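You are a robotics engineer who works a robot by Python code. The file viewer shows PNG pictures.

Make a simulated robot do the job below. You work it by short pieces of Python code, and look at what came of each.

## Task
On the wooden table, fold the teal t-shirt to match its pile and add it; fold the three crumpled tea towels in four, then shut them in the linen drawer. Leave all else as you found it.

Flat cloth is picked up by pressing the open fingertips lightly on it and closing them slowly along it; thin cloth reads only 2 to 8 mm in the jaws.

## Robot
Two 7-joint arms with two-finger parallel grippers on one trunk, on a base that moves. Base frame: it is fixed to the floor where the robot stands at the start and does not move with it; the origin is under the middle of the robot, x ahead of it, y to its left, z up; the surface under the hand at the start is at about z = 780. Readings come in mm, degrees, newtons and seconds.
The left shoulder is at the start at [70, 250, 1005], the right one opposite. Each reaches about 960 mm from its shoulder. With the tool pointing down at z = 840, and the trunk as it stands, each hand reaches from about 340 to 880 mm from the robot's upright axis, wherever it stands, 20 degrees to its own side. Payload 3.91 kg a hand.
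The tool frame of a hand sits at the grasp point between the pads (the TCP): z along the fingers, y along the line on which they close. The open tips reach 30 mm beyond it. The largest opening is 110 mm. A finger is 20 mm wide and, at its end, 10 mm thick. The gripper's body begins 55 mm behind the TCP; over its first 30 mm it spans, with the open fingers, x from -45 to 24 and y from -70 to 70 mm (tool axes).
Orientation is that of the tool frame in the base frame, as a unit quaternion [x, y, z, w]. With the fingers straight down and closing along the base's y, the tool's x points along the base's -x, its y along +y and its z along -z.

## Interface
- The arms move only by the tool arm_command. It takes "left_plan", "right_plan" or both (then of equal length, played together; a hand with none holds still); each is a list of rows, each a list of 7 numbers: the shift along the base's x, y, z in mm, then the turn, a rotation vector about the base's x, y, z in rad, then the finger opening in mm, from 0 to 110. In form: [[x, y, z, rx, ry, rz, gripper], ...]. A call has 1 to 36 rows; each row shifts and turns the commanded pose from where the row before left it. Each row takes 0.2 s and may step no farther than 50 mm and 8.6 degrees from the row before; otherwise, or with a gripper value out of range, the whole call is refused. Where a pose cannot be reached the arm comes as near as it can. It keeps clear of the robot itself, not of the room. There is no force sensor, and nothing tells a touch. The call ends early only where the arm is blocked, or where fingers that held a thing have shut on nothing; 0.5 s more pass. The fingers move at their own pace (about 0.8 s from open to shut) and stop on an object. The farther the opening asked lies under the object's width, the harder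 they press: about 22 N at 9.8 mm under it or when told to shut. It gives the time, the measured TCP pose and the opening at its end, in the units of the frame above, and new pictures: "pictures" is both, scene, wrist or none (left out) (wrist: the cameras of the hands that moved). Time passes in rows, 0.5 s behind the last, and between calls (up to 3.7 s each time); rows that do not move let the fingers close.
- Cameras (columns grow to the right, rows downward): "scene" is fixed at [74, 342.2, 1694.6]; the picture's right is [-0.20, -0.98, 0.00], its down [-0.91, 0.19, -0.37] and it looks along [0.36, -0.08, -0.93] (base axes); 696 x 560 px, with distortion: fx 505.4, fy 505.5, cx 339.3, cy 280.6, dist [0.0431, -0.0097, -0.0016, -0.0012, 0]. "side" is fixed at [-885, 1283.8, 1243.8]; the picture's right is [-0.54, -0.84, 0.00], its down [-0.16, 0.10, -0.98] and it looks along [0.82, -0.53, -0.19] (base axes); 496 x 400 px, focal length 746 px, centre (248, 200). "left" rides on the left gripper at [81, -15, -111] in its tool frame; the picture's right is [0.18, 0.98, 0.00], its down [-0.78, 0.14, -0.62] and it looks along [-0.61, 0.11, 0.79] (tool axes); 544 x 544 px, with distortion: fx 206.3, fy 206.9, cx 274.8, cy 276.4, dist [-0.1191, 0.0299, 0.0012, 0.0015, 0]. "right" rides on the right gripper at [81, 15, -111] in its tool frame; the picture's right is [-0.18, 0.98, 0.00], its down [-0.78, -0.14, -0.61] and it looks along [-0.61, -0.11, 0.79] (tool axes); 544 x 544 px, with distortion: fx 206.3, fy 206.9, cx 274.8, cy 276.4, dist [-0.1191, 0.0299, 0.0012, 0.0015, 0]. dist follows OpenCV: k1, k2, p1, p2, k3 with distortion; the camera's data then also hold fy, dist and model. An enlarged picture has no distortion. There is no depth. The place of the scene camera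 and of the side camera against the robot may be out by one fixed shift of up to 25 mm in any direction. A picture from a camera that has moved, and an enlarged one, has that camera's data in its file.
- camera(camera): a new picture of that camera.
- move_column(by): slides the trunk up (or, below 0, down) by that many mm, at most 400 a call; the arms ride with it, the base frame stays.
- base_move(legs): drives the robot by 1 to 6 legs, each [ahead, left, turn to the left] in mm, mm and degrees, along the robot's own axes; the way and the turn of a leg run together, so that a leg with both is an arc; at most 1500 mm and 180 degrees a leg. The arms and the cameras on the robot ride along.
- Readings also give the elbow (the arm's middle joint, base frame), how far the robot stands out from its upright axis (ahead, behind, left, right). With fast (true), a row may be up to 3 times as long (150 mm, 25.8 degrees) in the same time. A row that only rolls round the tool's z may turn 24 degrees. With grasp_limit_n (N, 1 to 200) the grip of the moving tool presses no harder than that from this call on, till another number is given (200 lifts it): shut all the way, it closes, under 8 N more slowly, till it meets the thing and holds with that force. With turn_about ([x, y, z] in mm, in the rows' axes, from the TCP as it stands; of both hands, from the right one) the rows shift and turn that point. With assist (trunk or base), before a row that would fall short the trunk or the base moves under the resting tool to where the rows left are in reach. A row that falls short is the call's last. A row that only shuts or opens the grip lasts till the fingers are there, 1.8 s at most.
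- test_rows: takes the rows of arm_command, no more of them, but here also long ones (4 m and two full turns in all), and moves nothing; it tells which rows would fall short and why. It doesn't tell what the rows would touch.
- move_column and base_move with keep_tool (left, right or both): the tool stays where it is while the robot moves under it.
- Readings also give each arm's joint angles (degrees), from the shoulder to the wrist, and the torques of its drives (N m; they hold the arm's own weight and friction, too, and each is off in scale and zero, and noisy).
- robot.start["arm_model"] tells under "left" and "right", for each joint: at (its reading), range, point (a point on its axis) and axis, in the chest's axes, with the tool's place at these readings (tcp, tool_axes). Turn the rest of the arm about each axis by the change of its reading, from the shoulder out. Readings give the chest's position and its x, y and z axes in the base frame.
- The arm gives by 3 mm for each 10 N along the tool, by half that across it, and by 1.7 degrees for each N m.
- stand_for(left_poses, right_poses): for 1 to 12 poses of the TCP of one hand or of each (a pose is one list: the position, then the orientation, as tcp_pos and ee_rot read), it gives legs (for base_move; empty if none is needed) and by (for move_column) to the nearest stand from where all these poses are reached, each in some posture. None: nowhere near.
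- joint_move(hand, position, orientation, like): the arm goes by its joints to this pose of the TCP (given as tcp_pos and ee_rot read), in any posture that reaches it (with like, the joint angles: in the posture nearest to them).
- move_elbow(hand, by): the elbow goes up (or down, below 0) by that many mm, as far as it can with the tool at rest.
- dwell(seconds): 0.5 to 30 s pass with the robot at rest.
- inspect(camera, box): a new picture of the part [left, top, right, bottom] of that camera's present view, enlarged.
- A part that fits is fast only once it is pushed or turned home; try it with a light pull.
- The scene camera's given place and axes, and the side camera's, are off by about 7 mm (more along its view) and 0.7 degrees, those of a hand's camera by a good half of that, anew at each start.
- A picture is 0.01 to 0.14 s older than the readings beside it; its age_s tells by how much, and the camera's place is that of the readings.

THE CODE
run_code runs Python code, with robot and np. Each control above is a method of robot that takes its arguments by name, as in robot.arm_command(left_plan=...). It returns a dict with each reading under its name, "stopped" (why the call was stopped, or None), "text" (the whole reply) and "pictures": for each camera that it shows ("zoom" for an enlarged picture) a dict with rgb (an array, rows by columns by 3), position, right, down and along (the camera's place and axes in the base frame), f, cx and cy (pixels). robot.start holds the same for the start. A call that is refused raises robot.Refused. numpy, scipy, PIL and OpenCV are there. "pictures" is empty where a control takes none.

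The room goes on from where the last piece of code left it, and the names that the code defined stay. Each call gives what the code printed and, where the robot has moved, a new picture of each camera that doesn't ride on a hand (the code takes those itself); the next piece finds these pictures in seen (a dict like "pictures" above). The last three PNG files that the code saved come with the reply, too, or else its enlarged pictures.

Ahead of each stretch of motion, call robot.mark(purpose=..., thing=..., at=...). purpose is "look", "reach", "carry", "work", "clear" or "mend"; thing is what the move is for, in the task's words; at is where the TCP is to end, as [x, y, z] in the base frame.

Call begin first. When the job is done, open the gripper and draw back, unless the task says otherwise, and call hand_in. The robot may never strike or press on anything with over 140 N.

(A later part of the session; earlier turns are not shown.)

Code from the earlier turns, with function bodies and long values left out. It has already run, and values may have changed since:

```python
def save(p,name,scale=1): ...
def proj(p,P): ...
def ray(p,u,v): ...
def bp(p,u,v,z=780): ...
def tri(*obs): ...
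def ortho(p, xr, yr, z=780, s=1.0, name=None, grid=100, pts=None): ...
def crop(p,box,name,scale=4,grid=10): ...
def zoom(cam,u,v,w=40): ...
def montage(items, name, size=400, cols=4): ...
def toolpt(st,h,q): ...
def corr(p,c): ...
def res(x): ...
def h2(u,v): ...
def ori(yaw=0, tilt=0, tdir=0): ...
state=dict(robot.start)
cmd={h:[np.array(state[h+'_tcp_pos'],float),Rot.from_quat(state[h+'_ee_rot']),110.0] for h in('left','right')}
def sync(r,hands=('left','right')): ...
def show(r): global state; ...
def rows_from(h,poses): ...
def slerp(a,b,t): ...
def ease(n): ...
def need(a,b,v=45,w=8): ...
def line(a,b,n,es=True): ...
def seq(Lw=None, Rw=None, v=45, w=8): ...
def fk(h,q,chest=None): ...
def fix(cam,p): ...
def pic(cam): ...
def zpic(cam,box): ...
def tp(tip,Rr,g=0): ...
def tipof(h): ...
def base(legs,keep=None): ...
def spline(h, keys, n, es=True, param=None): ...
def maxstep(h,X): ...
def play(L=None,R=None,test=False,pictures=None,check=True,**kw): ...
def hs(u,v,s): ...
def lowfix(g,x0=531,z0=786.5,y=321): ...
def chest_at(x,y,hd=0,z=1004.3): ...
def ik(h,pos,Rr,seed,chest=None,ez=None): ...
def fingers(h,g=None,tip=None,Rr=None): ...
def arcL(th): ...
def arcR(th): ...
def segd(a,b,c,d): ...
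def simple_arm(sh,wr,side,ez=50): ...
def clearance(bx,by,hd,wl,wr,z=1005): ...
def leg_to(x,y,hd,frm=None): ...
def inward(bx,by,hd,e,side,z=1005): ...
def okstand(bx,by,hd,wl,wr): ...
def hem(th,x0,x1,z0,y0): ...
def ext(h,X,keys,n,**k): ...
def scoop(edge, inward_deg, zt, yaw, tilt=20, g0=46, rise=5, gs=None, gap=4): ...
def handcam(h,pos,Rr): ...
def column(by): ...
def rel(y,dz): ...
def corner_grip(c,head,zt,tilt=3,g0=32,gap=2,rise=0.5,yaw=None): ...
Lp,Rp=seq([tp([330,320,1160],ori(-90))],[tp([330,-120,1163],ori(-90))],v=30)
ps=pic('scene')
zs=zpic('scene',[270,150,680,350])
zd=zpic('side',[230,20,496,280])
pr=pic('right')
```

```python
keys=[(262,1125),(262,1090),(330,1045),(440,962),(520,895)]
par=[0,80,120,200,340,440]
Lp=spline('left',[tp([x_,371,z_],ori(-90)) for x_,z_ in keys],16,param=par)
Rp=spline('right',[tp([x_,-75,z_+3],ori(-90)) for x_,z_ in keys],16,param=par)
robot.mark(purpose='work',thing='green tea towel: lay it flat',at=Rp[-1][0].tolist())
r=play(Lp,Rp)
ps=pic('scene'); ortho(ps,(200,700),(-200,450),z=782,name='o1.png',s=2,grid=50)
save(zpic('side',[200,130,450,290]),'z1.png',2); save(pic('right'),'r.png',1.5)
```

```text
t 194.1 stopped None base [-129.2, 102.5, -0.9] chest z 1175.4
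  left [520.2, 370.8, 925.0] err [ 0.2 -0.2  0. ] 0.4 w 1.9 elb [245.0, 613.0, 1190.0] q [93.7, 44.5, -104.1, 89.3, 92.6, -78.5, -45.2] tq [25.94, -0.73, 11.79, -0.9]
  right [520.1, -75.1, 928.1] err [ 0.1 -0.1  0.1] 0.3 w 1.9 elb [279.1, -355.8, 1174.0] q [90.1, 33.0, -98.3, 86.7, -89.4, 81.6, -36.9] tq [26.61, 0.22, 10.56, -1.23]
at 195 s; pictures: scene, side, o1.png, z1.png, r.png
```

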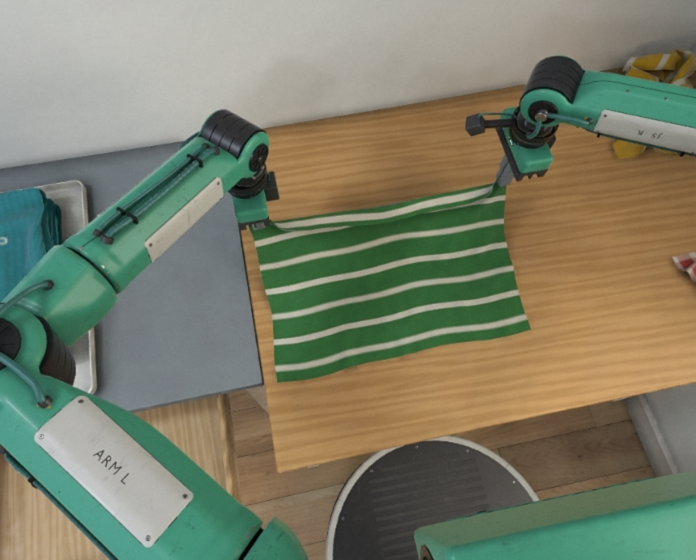

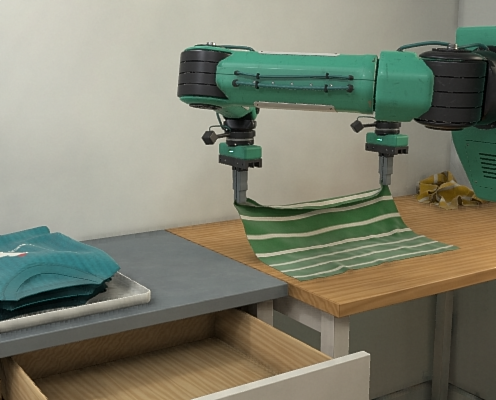

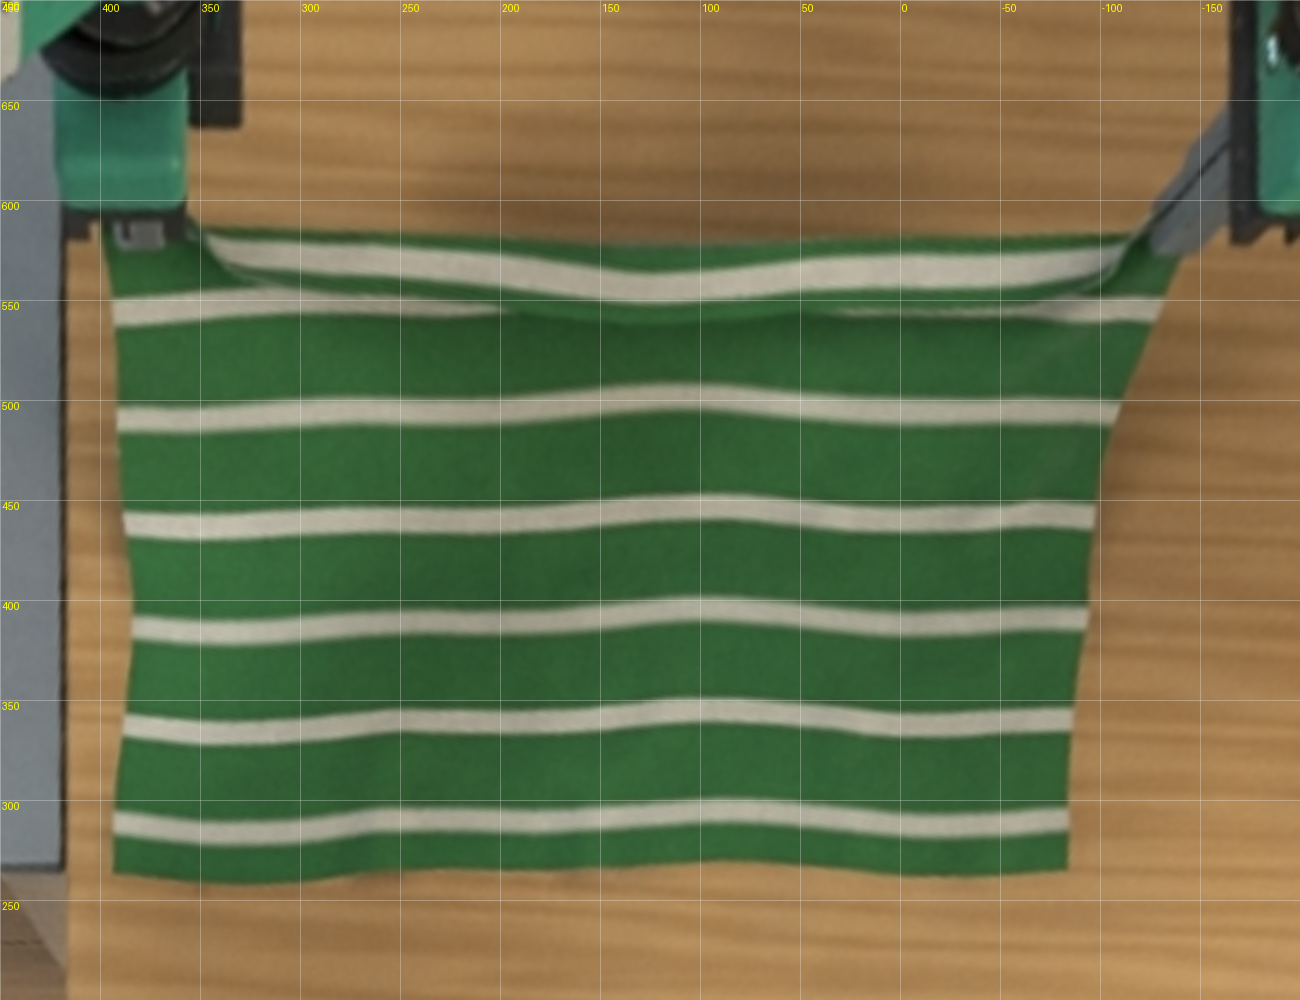

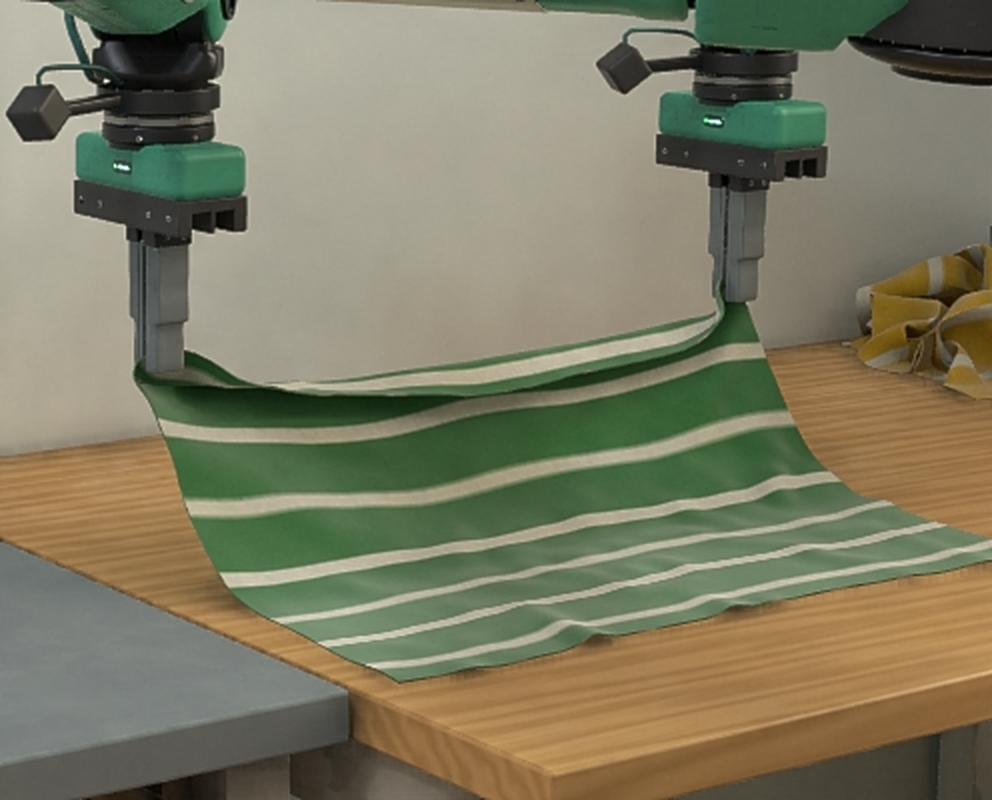

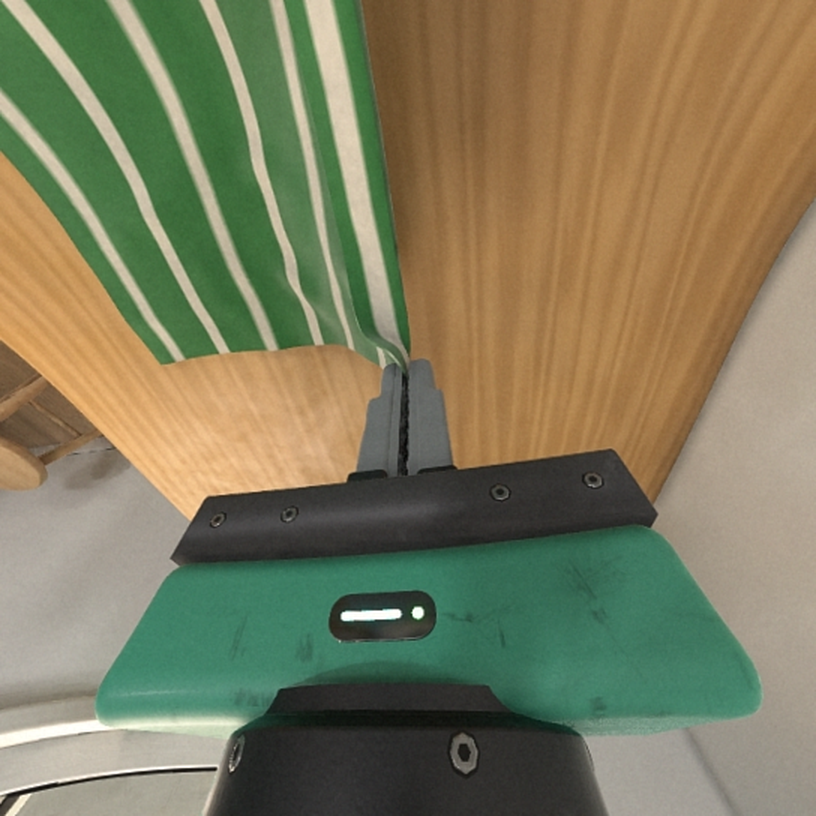

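```python
keys=[(470,903,4),(420,905,10),(355,880,20),(308,835,30),(288,792,35)]
Lp=spline('left',[tp([x_,374,z_],ori(-90,t,0)) for x_,z_,t in keys],12)
Rp=spline('right',[tp([x_,-72,z_+3],ori(-90,t,0)) for x_,z_,t in keys],12)
robot.mark(purpose='work',thing='green tea towel: first fold',at=Rp[-1][0].tolist())
r=play(Lp,Rp)
ps=pic('scene'); ortho(ps,(200,700),(-200,450),z=783,name='o1.png',s=2,grid=50)
save(zpic('left',[170,130,380,330]),'l.png',1.5); save(zpic('right',[140,100,380,330]),'r.png',1.5)
```

```text
t 198.2 stopped None base [-129.2, 102.5, -0.9] chest z 1174.2
  left [271.5, 374.3, 816.7] err [0.7 0.3 0.1] 0.2 w 1.9 elb [108.0, 711.1, 1118.0] q [74.0, 67.4, -119.7, 140.9, 11.9, -69.7, 7.5] tq [13.7, 3.92, 7.09, 3.86]
  right [271.6, -72.1, 819.5] err [ 0.8 -0.1 -0.1] 0.1 w 1.9 elb [210.0, -424.9, 1079.0] q [72.8, 45.3, -116.2, 138.8, -162.5, 84.2, 16.7] tq [15.39, 3.17, 7.0, 4.47]
at 198 s; pictures: scene, side, o1.png, l.png, r.png
```

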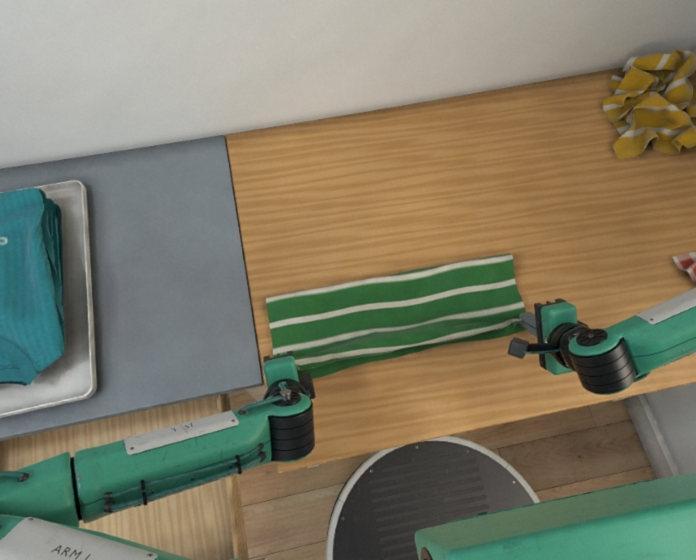

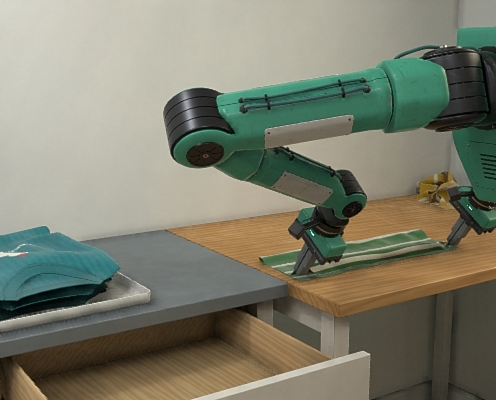

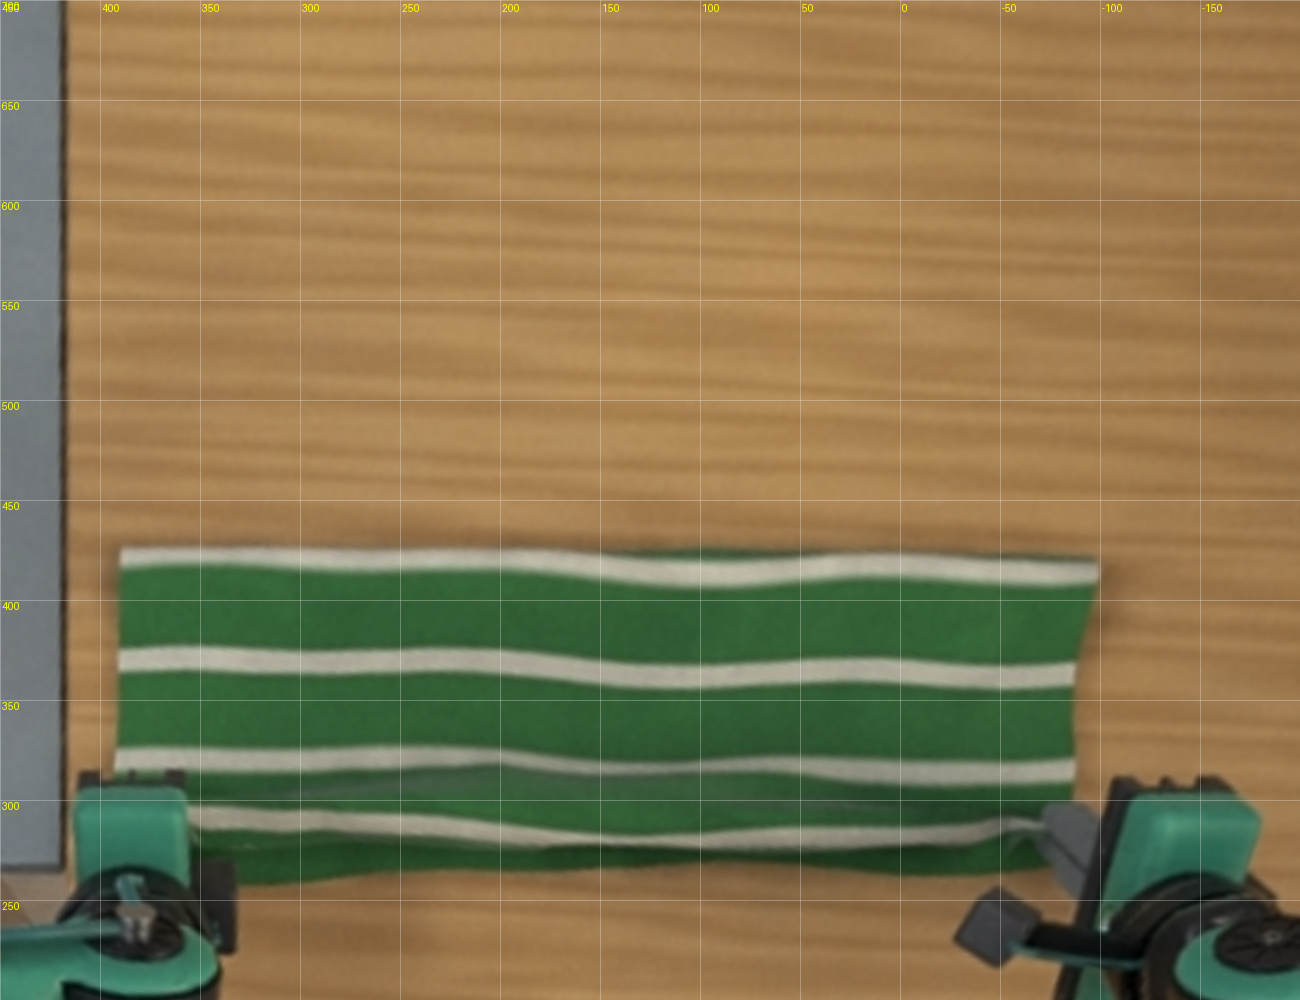

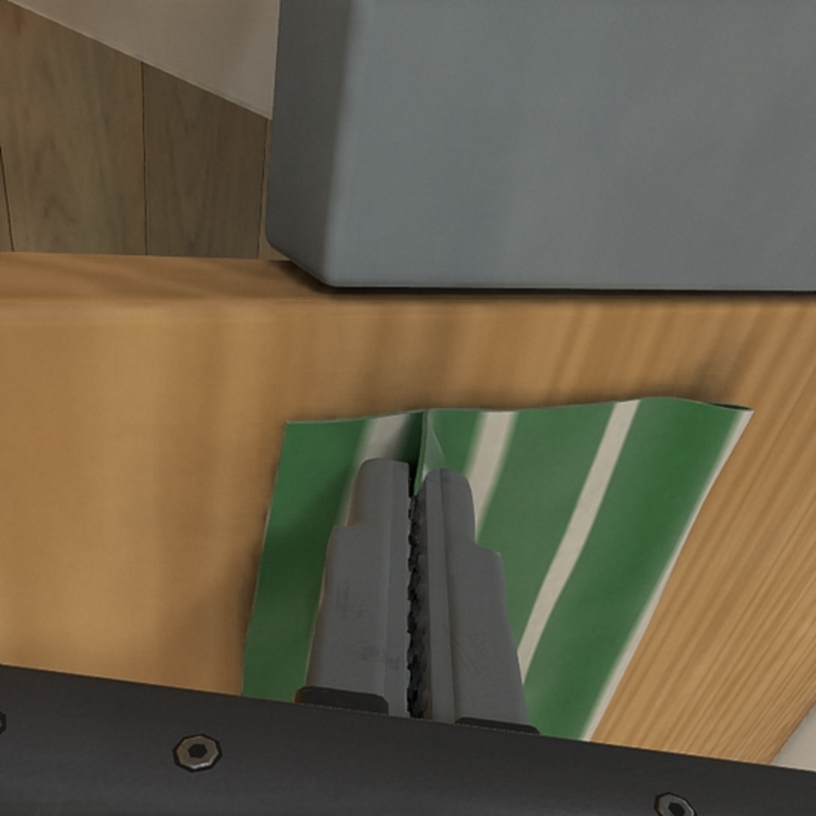

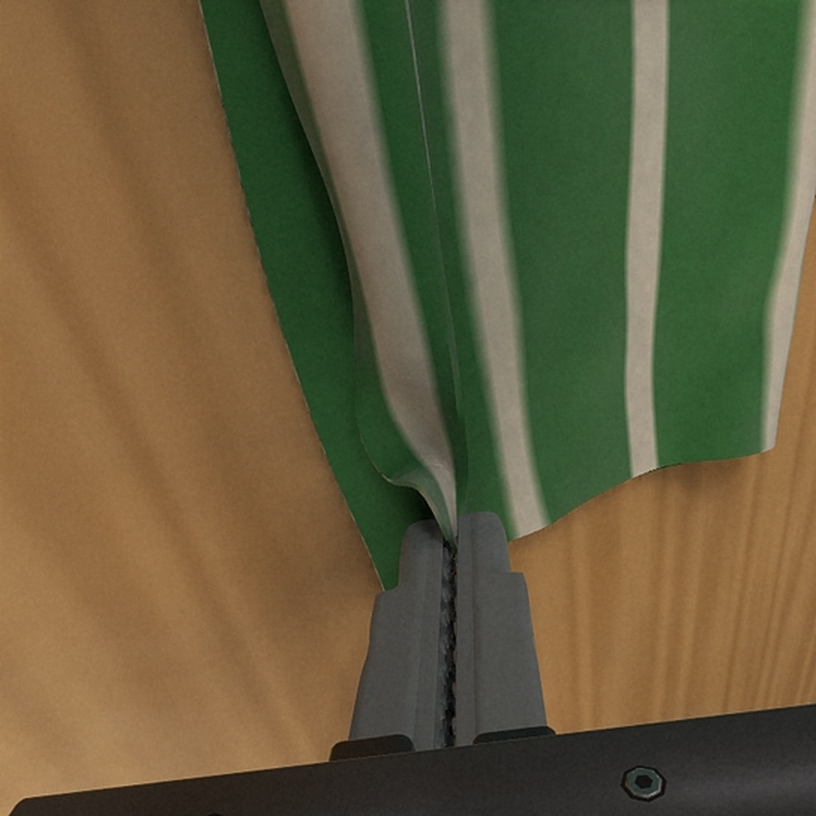

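```python
def rel1(x_,y_,z_,t0=35):
    return [tp([x_,y_,z_+3],ori(-90,t0-1,0),14),tp([x_-3,y_,z_+6],ori(-90,t0-4,0),26),tp([x_-17,y_,z_+8],ori(-90,t0-11,0),28),tp([x_-28,y_,z_+13],ori(-90,t0-18,0),28),tp([x_-28,y_,z_+30],ori(-90,t0-25,0),28)]
Lp=ext('left',rel1(288,374,792),[tp([300,380,850],ori(-130,0,0),32),tp([344,378,828],ori(-180,5,270),32)],13)
Rp=ext('right',rel1(288,-72,795),[tp([290,-120,880],ori(-105),32),tp([310,-300,930],ori(-150),32)],13)
print(maxstep('left',Lp),maxstep('right',Rp))
robot.mark(purpose='reach',thing='green tea towel, left end of the strip',at=Lp[-1][0].tolist())
r=play(Lp,Rp)
ps=pic('scene'); ortho(ps,(200,500),(-200,450),z=783,name='o1.png',s=2,grid=50)
pl=pic('left'); ortho(pl,(230,450),(290,440),z=781,name='o2.png',s=4,grid=20,pts=fingers('left'))
save(zpic('side',[240,210,460,290]),'z1.png',2)
```

```text
(np.float64(18.2), np.float64(7.6)) (np.float64(25.9), np.float64(7.0))
t 202.8 stopped None base [-129.2, 102.5, -0.9] chest z 1178.2
  left [344.7, 380.6, 858.0] err [ 0.7 -0.   0.1] 0.3 w 31.9 elb [156.1, 690.2, 1181.2] q [93.1, 61.3, -115.5, 119.8, 81.9, -65.1, -119.9] tq [18.97, -0.52, 10.17, 0.91]
  right [310.4, -299.9, 959.3] err [ 0.4  0.1 -0.7] 0.2 w 31.7 elb [27.1, -538.8, 1181.1] q [93.3, 78.8, -98.3, 123.2, -92.2, 85.5, 13.6] tq [11.88, -1.47, 9.05, -0.3]
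at 203 s; pictures: scene, side, o1.png, o2.png, z1.png
```

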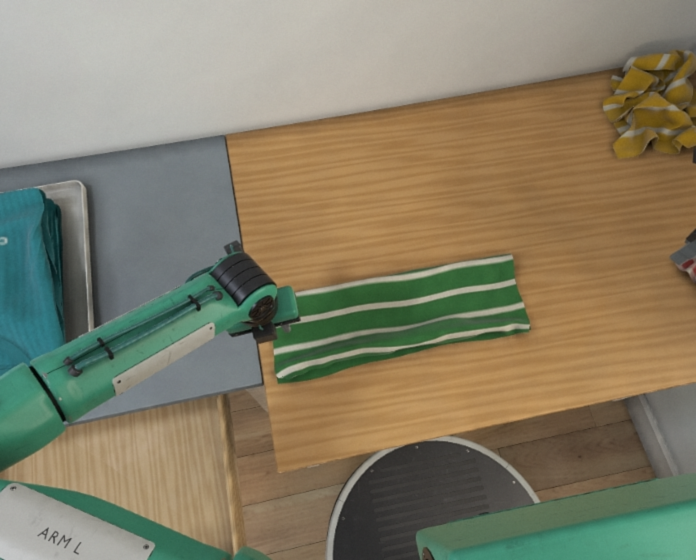

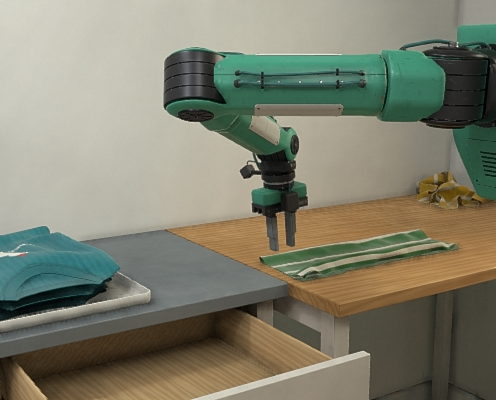

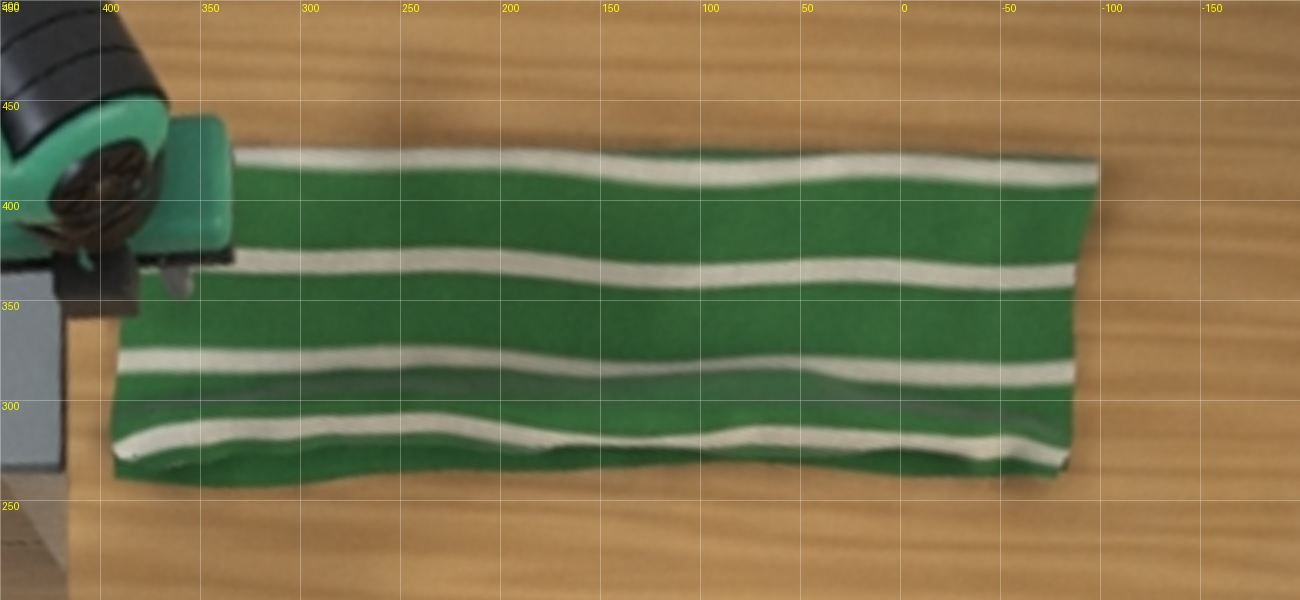

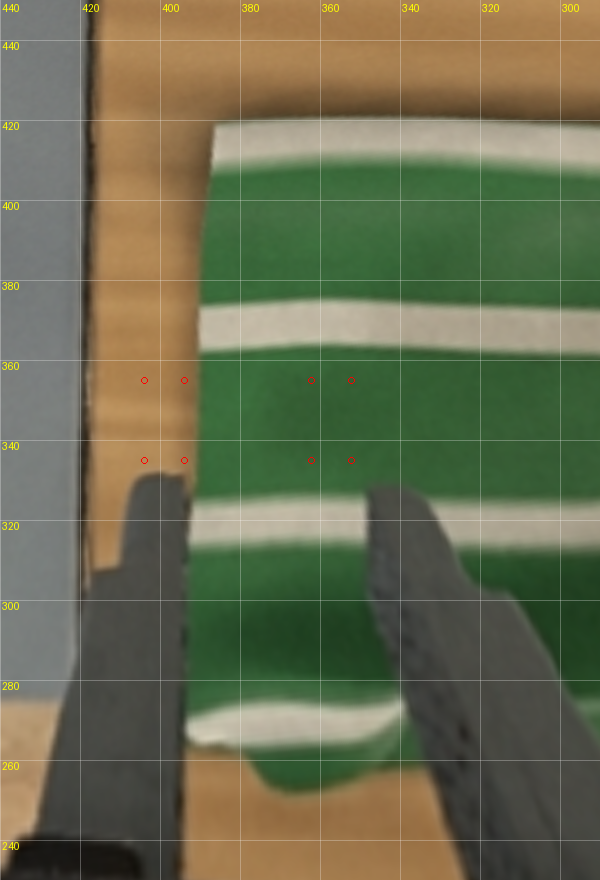

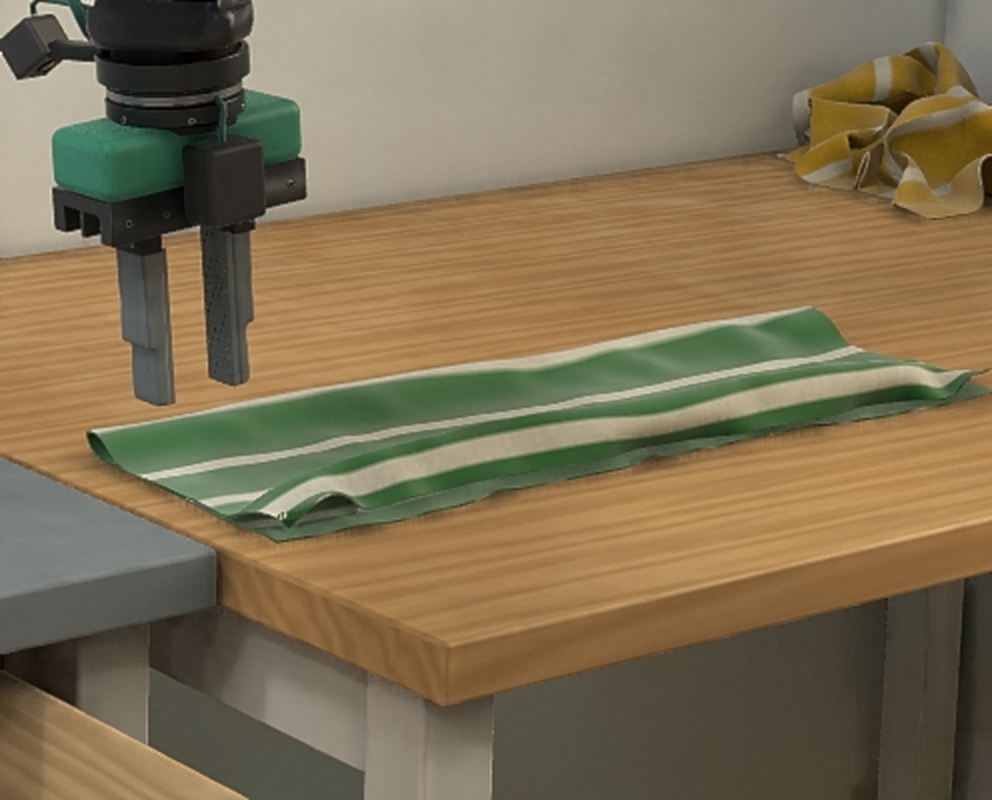

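```python
import inspect as _i
p=pic('scene'); save(p,'scene.png',1.5)
print(cmd)
```

```text
{'left': [array([344.   , 380.615, 857.886]), Rotation.from_matrix(array([[ 1.   ,  0.   , -0.   ],
                            [ 0.   , -0.996, -0.087],
                            [-0.   ,  0.087, -0.996]])), np.float64(32.0)], 'right': [array([ 310., -300.,  960.]), Rotation.from_matrix(array([[ 0.866,  0.5  ,  0.   ],
                            [ 0.5  , -0.866,  0.   ],
                            [ 0.   ,  0.   , -1.   ]])), np.float64(32.0)]}
at 203 s; pictures: scene.png
```

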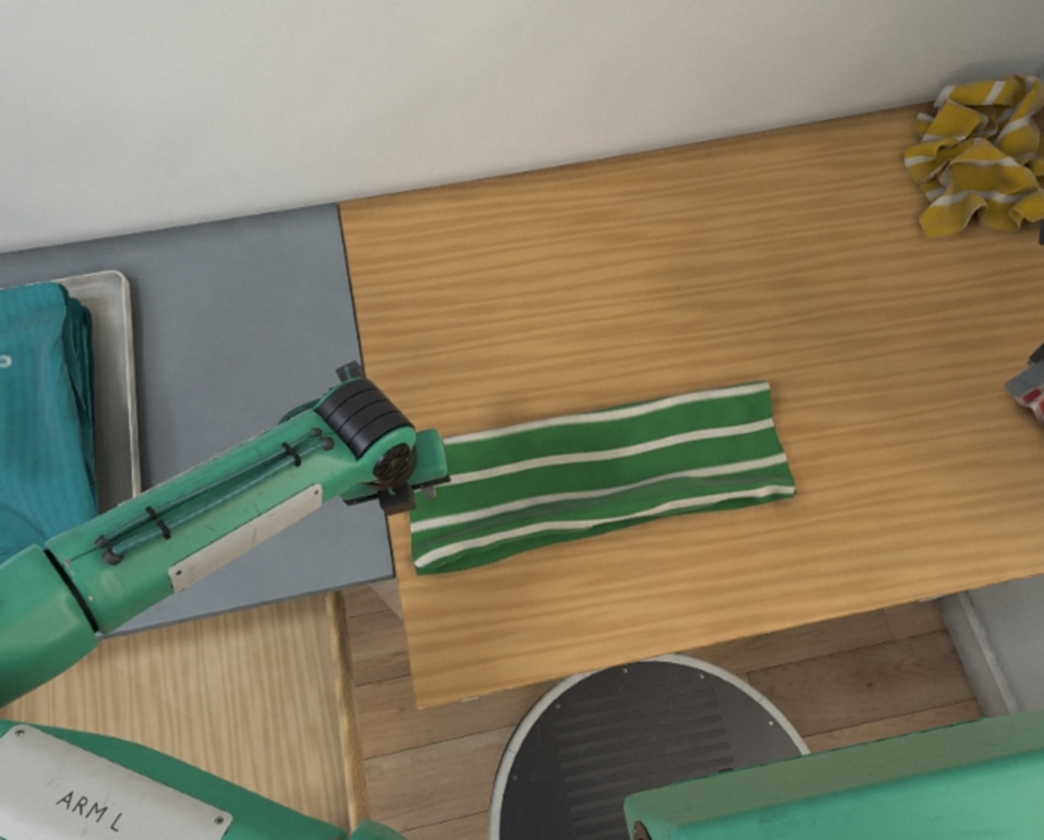

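```python
pl=pic('left'); save(pl,'l.png',1.5)
ortho(pl,(230,470),(280,450),z=782,s=4,name='o.png',grid=20,pts=fingers('left'))
ps=pic('scene'); ortho(ps,(200,500),(-150,450),z=782,s=1.8,name='o2.png',grid=50)
print(state['left_tcp_pos'],state['left_joint_angles'] if 'left_joint_angles' in state else state.keys())
```

```text
[344.7, 380.6, 858.0] dict_keys(['stopped', 'text', 'clock', 'left_tcp_pos', 'left_ee_rot', 'left_gripper_width', 'left_joint angles', 'left_joint torques', 'left_elbow', 'right_tcp_pos', 'right_ee_rot', 'right_gripper_width', 'right_joint angles', 'right_joint torques', 'right_elbow', "left joints allow a turn about the tool's z of", "right joints allow a turn about the tool's z of", 'trunk travel left (down, up)', 'robot x, y, heading', 'stands out', 'chest position', 'chest axes', 'pictures'])
at 203 s; pictures: l.png, o.png, o2.png
```

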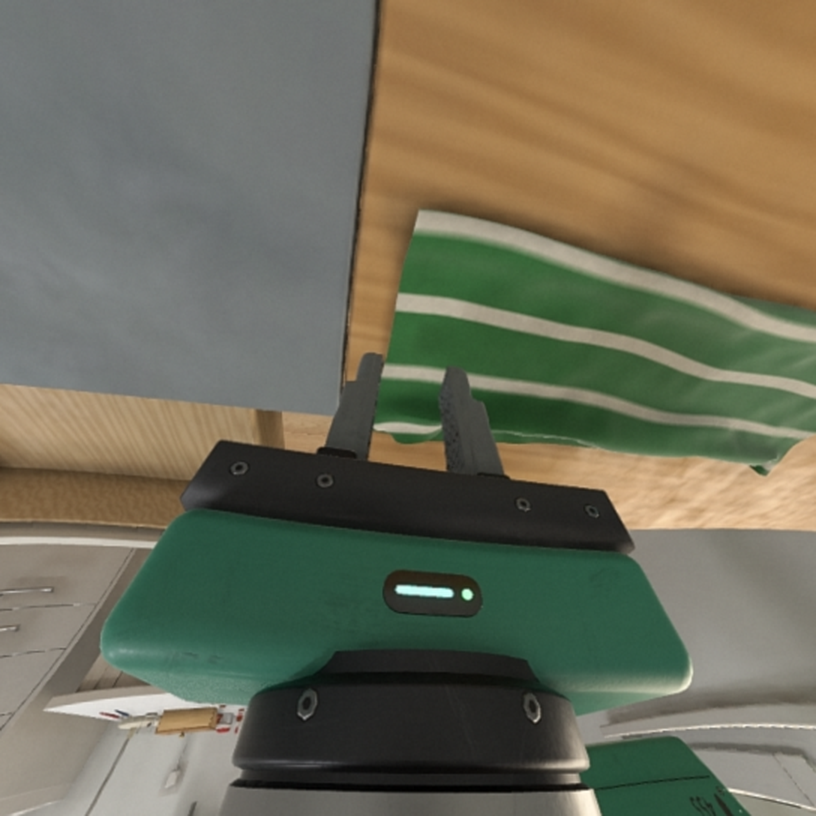

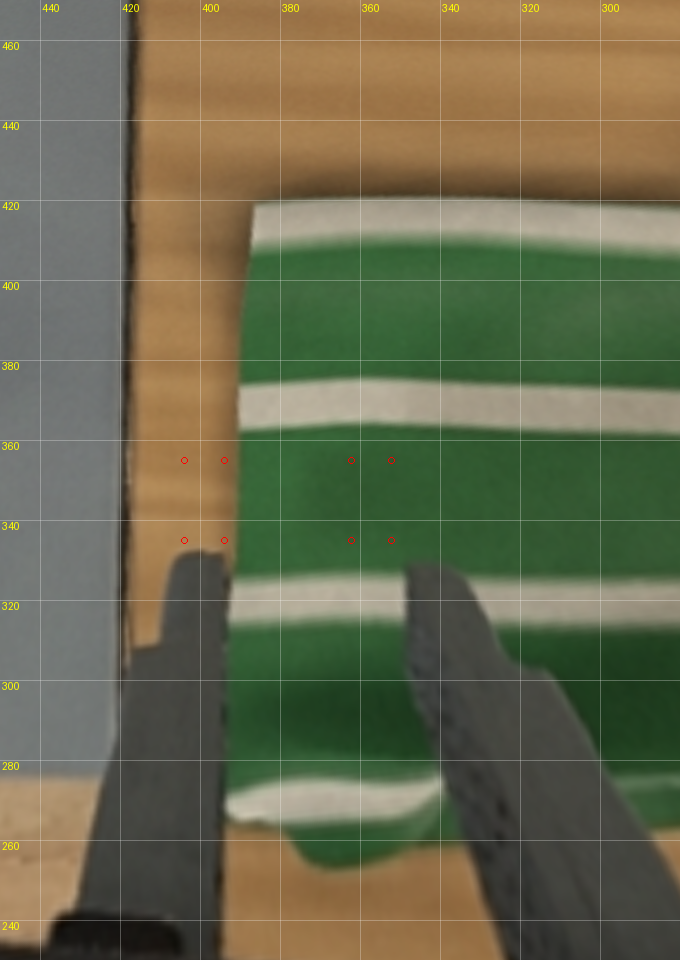

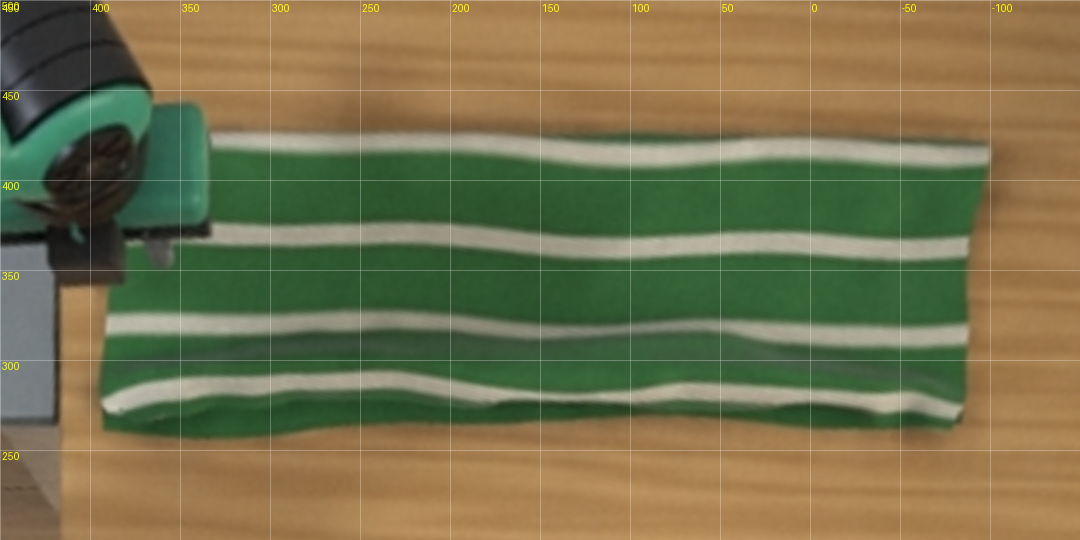

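```python
at,cl=scoop((343,392),270,776.5,-180,tilt=5,g0=32,rise=.5,gs=[25,18,12],gap=2)
robot.mark(purpose='reach',thing='green tea towel (end of the strip)',at=list(at(32)[0]))
L=line(cmd['left'],at(32,6),3)+[at(32,1),at(32,0)]
r=play(L); print(state['left_tcp_pos'],at(32)[0])
r=play(cl)
print(state['left_gripper_width'])
pl=pic('left'); save(pl,'l.png',1.5)
```

```text
t 204.0 stopped None base [-129.2, 102.5, -0.9] chest z 1178.4
  left [343.9, 380.2, 810.8] err [ 0.9 -0.5  3. ] 0.3 w 32.2 elb [167.1, 682.0, 1161.0] q [87.7, 59.3, -116.7, 116.8, 77.3, -60.8, -119.0] tq [15.14, -0.5, 7.05, 0.96]
  right [310.2, -300.2, 959.3] err [ 0.2 -0.2 -0.7] 0.2 w 31.7 elb [27.1, -538.8, 1181.1] q [93.3, 78.8, -98.3, 123.1, -92.2, 85.4, 13.6] tq [10.82, -0.74, 9.94, -0.05]
[343.9, 380.2, 810.8] [343.    380.676 807.78 ]
t 205.5 stopped None base [-129.2, 102.5, -0.9] chest z 1174.4
  left [344.5, 370.0, 811.4] err [ 1.5 -0.3  4.3] 0.3 w 8.4 elb [175.0, 676.1, 1163.0] q [89.5, 57.8, -118.2, 117.1, 78.2, -60.2, -117.5] tq [14.48, -0.89, 5.98, 0.57]
  right [310.1, -300.1, 959.2] err [ 0.1 -0.1 -0.8] 0.2 w 31.7 elb [27.0, -538.9, 1178.1] q [93.6, 78.8, -98.0, 123.1, -91.8, 85.9, 13.6] tq [12.11, -1.54, 9.21, -0.29]
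8.4
at 206 s; pictures: scene, side, l.png
```

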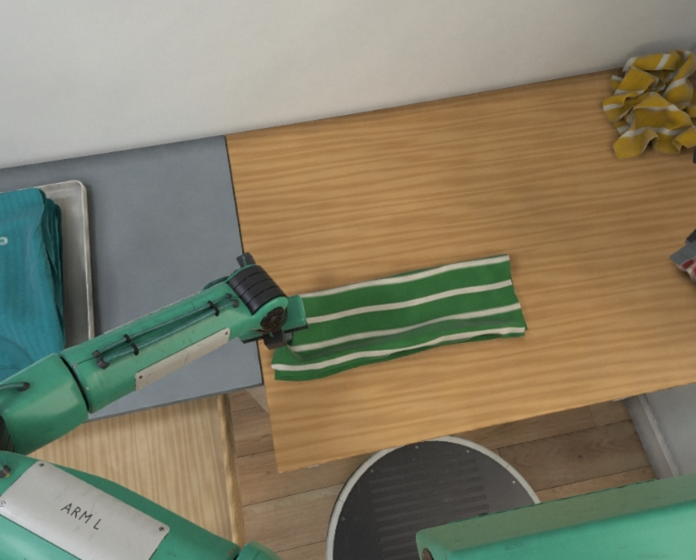

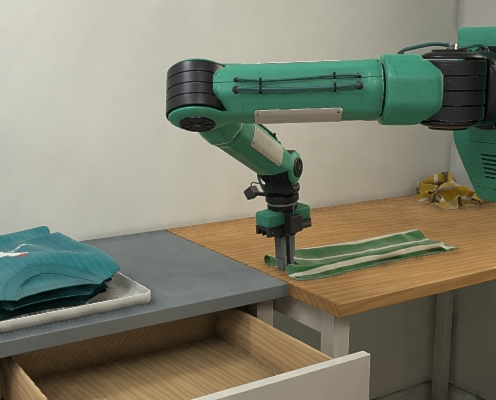

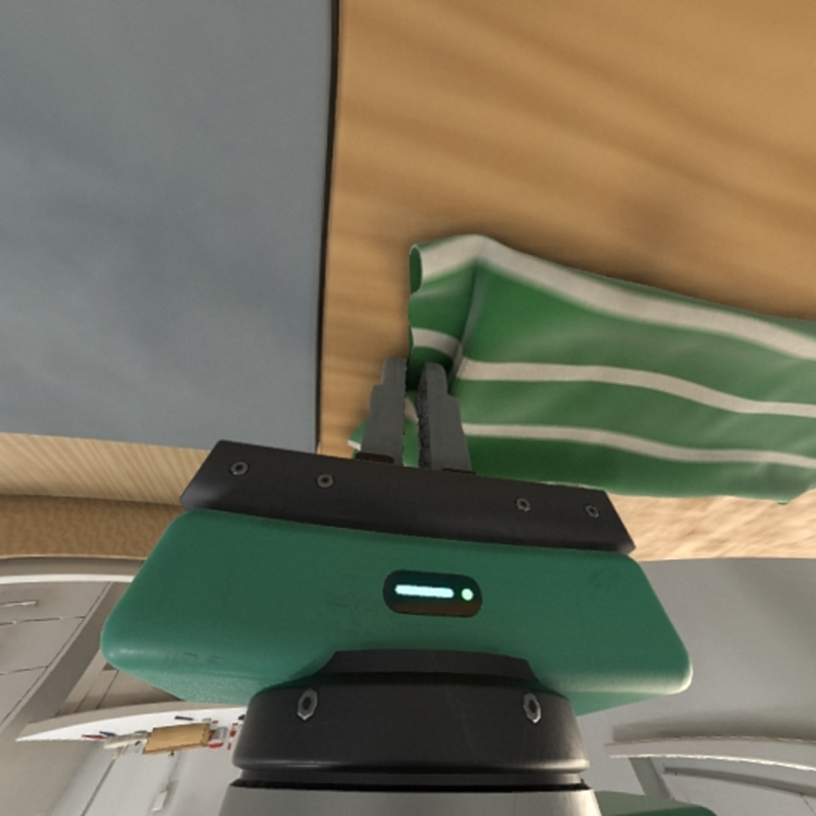

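```python
def oy(t): return ori(-180,abs(t),90 if t>=0 else 270)
keys=[tp([343,335,850],oy(-5)),tp([343,255,925],oy(-2)),tp([343,152,966],oy(3)),tp([343,70,945],oy(9)),tp([343,8,895],oy(15)),tp([343,-32,842],oy(20))]
L=spline('left',keys,17); print(maxstep('left',L))
L2=ext('left',L,[tp([343,-66,798],oy(22))],3)
play(L2,test=True)
```

```text
(np.float64(35.4), np.float64(2.5))
every row is in reach
at 206 s; pictures: scene, side
```

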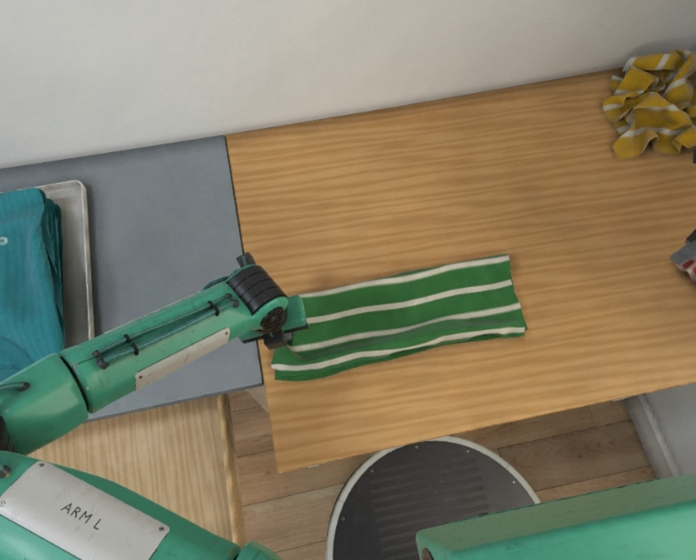

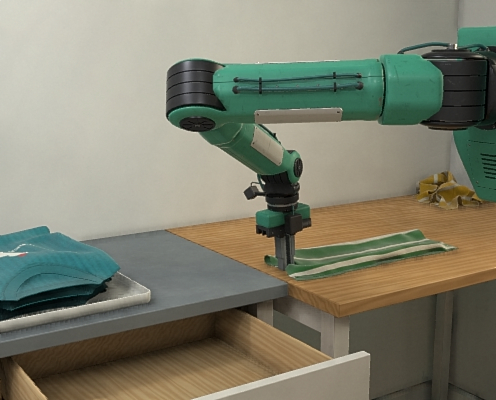

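```python
robot.mark(purpose='work',thing='green tea towel: second fold',at=list(L[-1][0]))
r=play(L)
ps=pic('scene'); ortho(ps,(200,500),(-150,450),z=782,s=1.8,name='o2.png',grid=50)
z=zpic('side',[300,170,496,300]); save(z,'z.png')
pl=pic('left'); save(pl,'l.png',1.5)
```

```text
t 209.5 stopped None base [-129.2, 102.5, -0.9] chest z 1173.2
  left [344.1, -43.0, 869.7] err [ 1.1 -0.7 -0.5] 0.2 w 2.4 elb [326.0, 237.0, 1190.9] q [93.8, -13.0, -113.1, 79.7, 98.5, -87.0, -88.8] tq [25.42, 0.27, 10.16, -0.91]
  right [310.3, -300.2, 959.7] err [ 0.3 -0.2 -0.3] 0.2 w 31.7 elb [26.9, -539.1, 1176.9] q [93.9, 78.8, -97.9, 123.4, -91.7, 86.2, 13.9] tq [11.92, 0.27, 9.59, -0.08]
at 210 s; pictures: scene, side, o2.png, z.png, l.png
```

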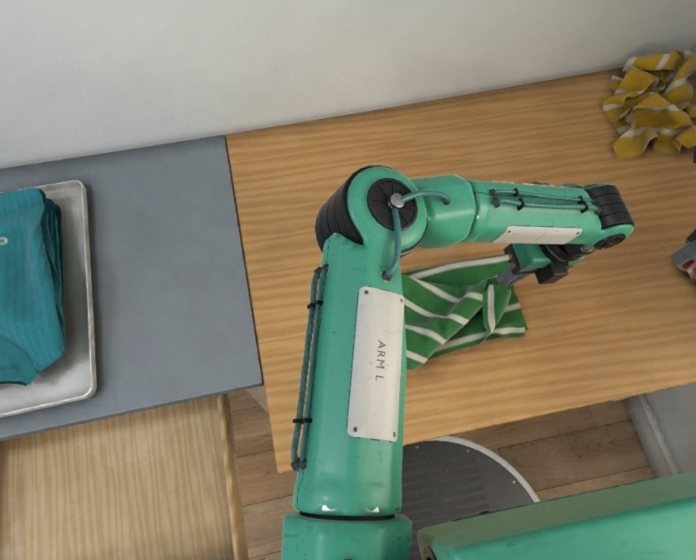

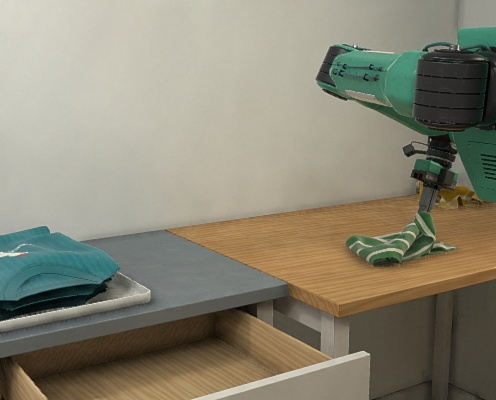

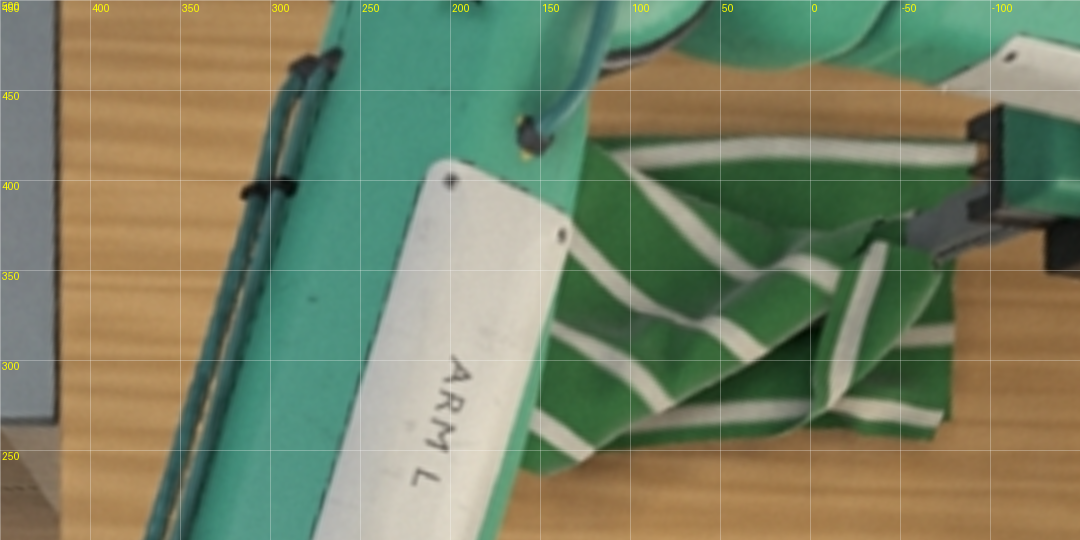

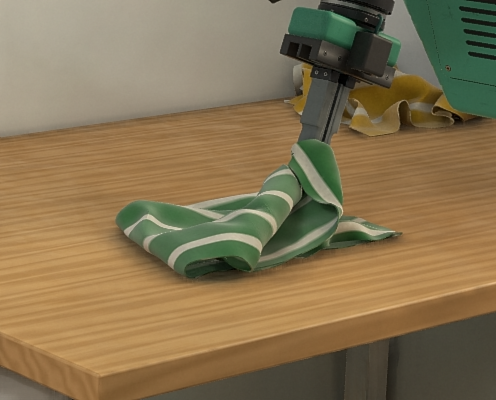

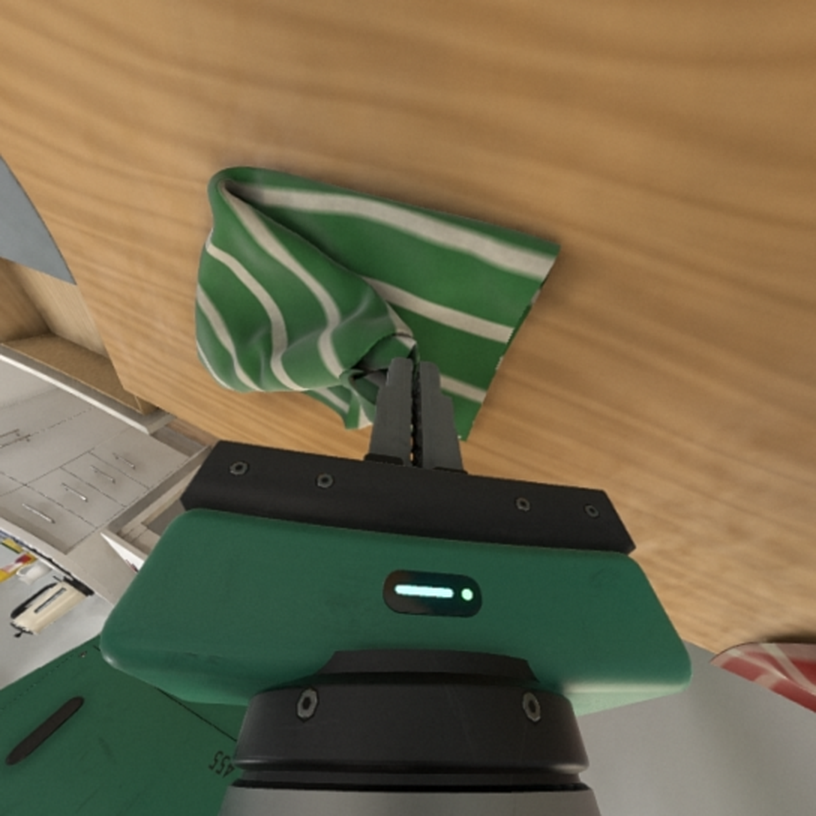

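```python
keys=[tp([343,30,915],oy(14)),tp([343,152,985],oy(4)),tp([343,260,945],oy(-5)),tp([343,335,870],oy(-12)),tp([343,368,815],oy(-15))]
L=spline('left',keys,16); print(maxstep('left',L))
robot.mark(purpose='mend',thing='green tea towel: open the twisted flap again',at=list(L[-1][0]))
r=play(L)
ps=pic('scene'); ortho(ps,(200,500),(-150,450),z=782,s=1.8,name='o2.png',grid=50)
z=zpic('side',[240,170,470,310]); save(z,'z.png')
pl=pic('left'); save(pl,'l.png',1.5)
```

```text
(np.float64(38.5), np.float64(2.7))
t 213.3 stopped None base [-129.2, 102.5, -0.9] chest z 1176.0
  left [343.9, 376.1, 843.1] err [ 0.9  0.3 -0.9] 0.4 w 2.4 elb [135.1, 702.1, 1164.0] q [88.8, 64.7, -113.0, 118.2, 86.9, -56.9, -127.8] tq [17.45, 0.74, 10.11, 1.3]
  right [310.3, -299.8, 959.8] err [ 0.3  0.2 -0.2] 0.3 w 31.7 elb [26.2, -538.8, 1179.0] q [93.6, 78.8, -98.1, 123.2, -91.9, 85.8, 13.6] tq [12.2, -1.59, 9.41, 0.34]
at 213 s; pictures: scene, side, o2.png, z.png, l.png
```

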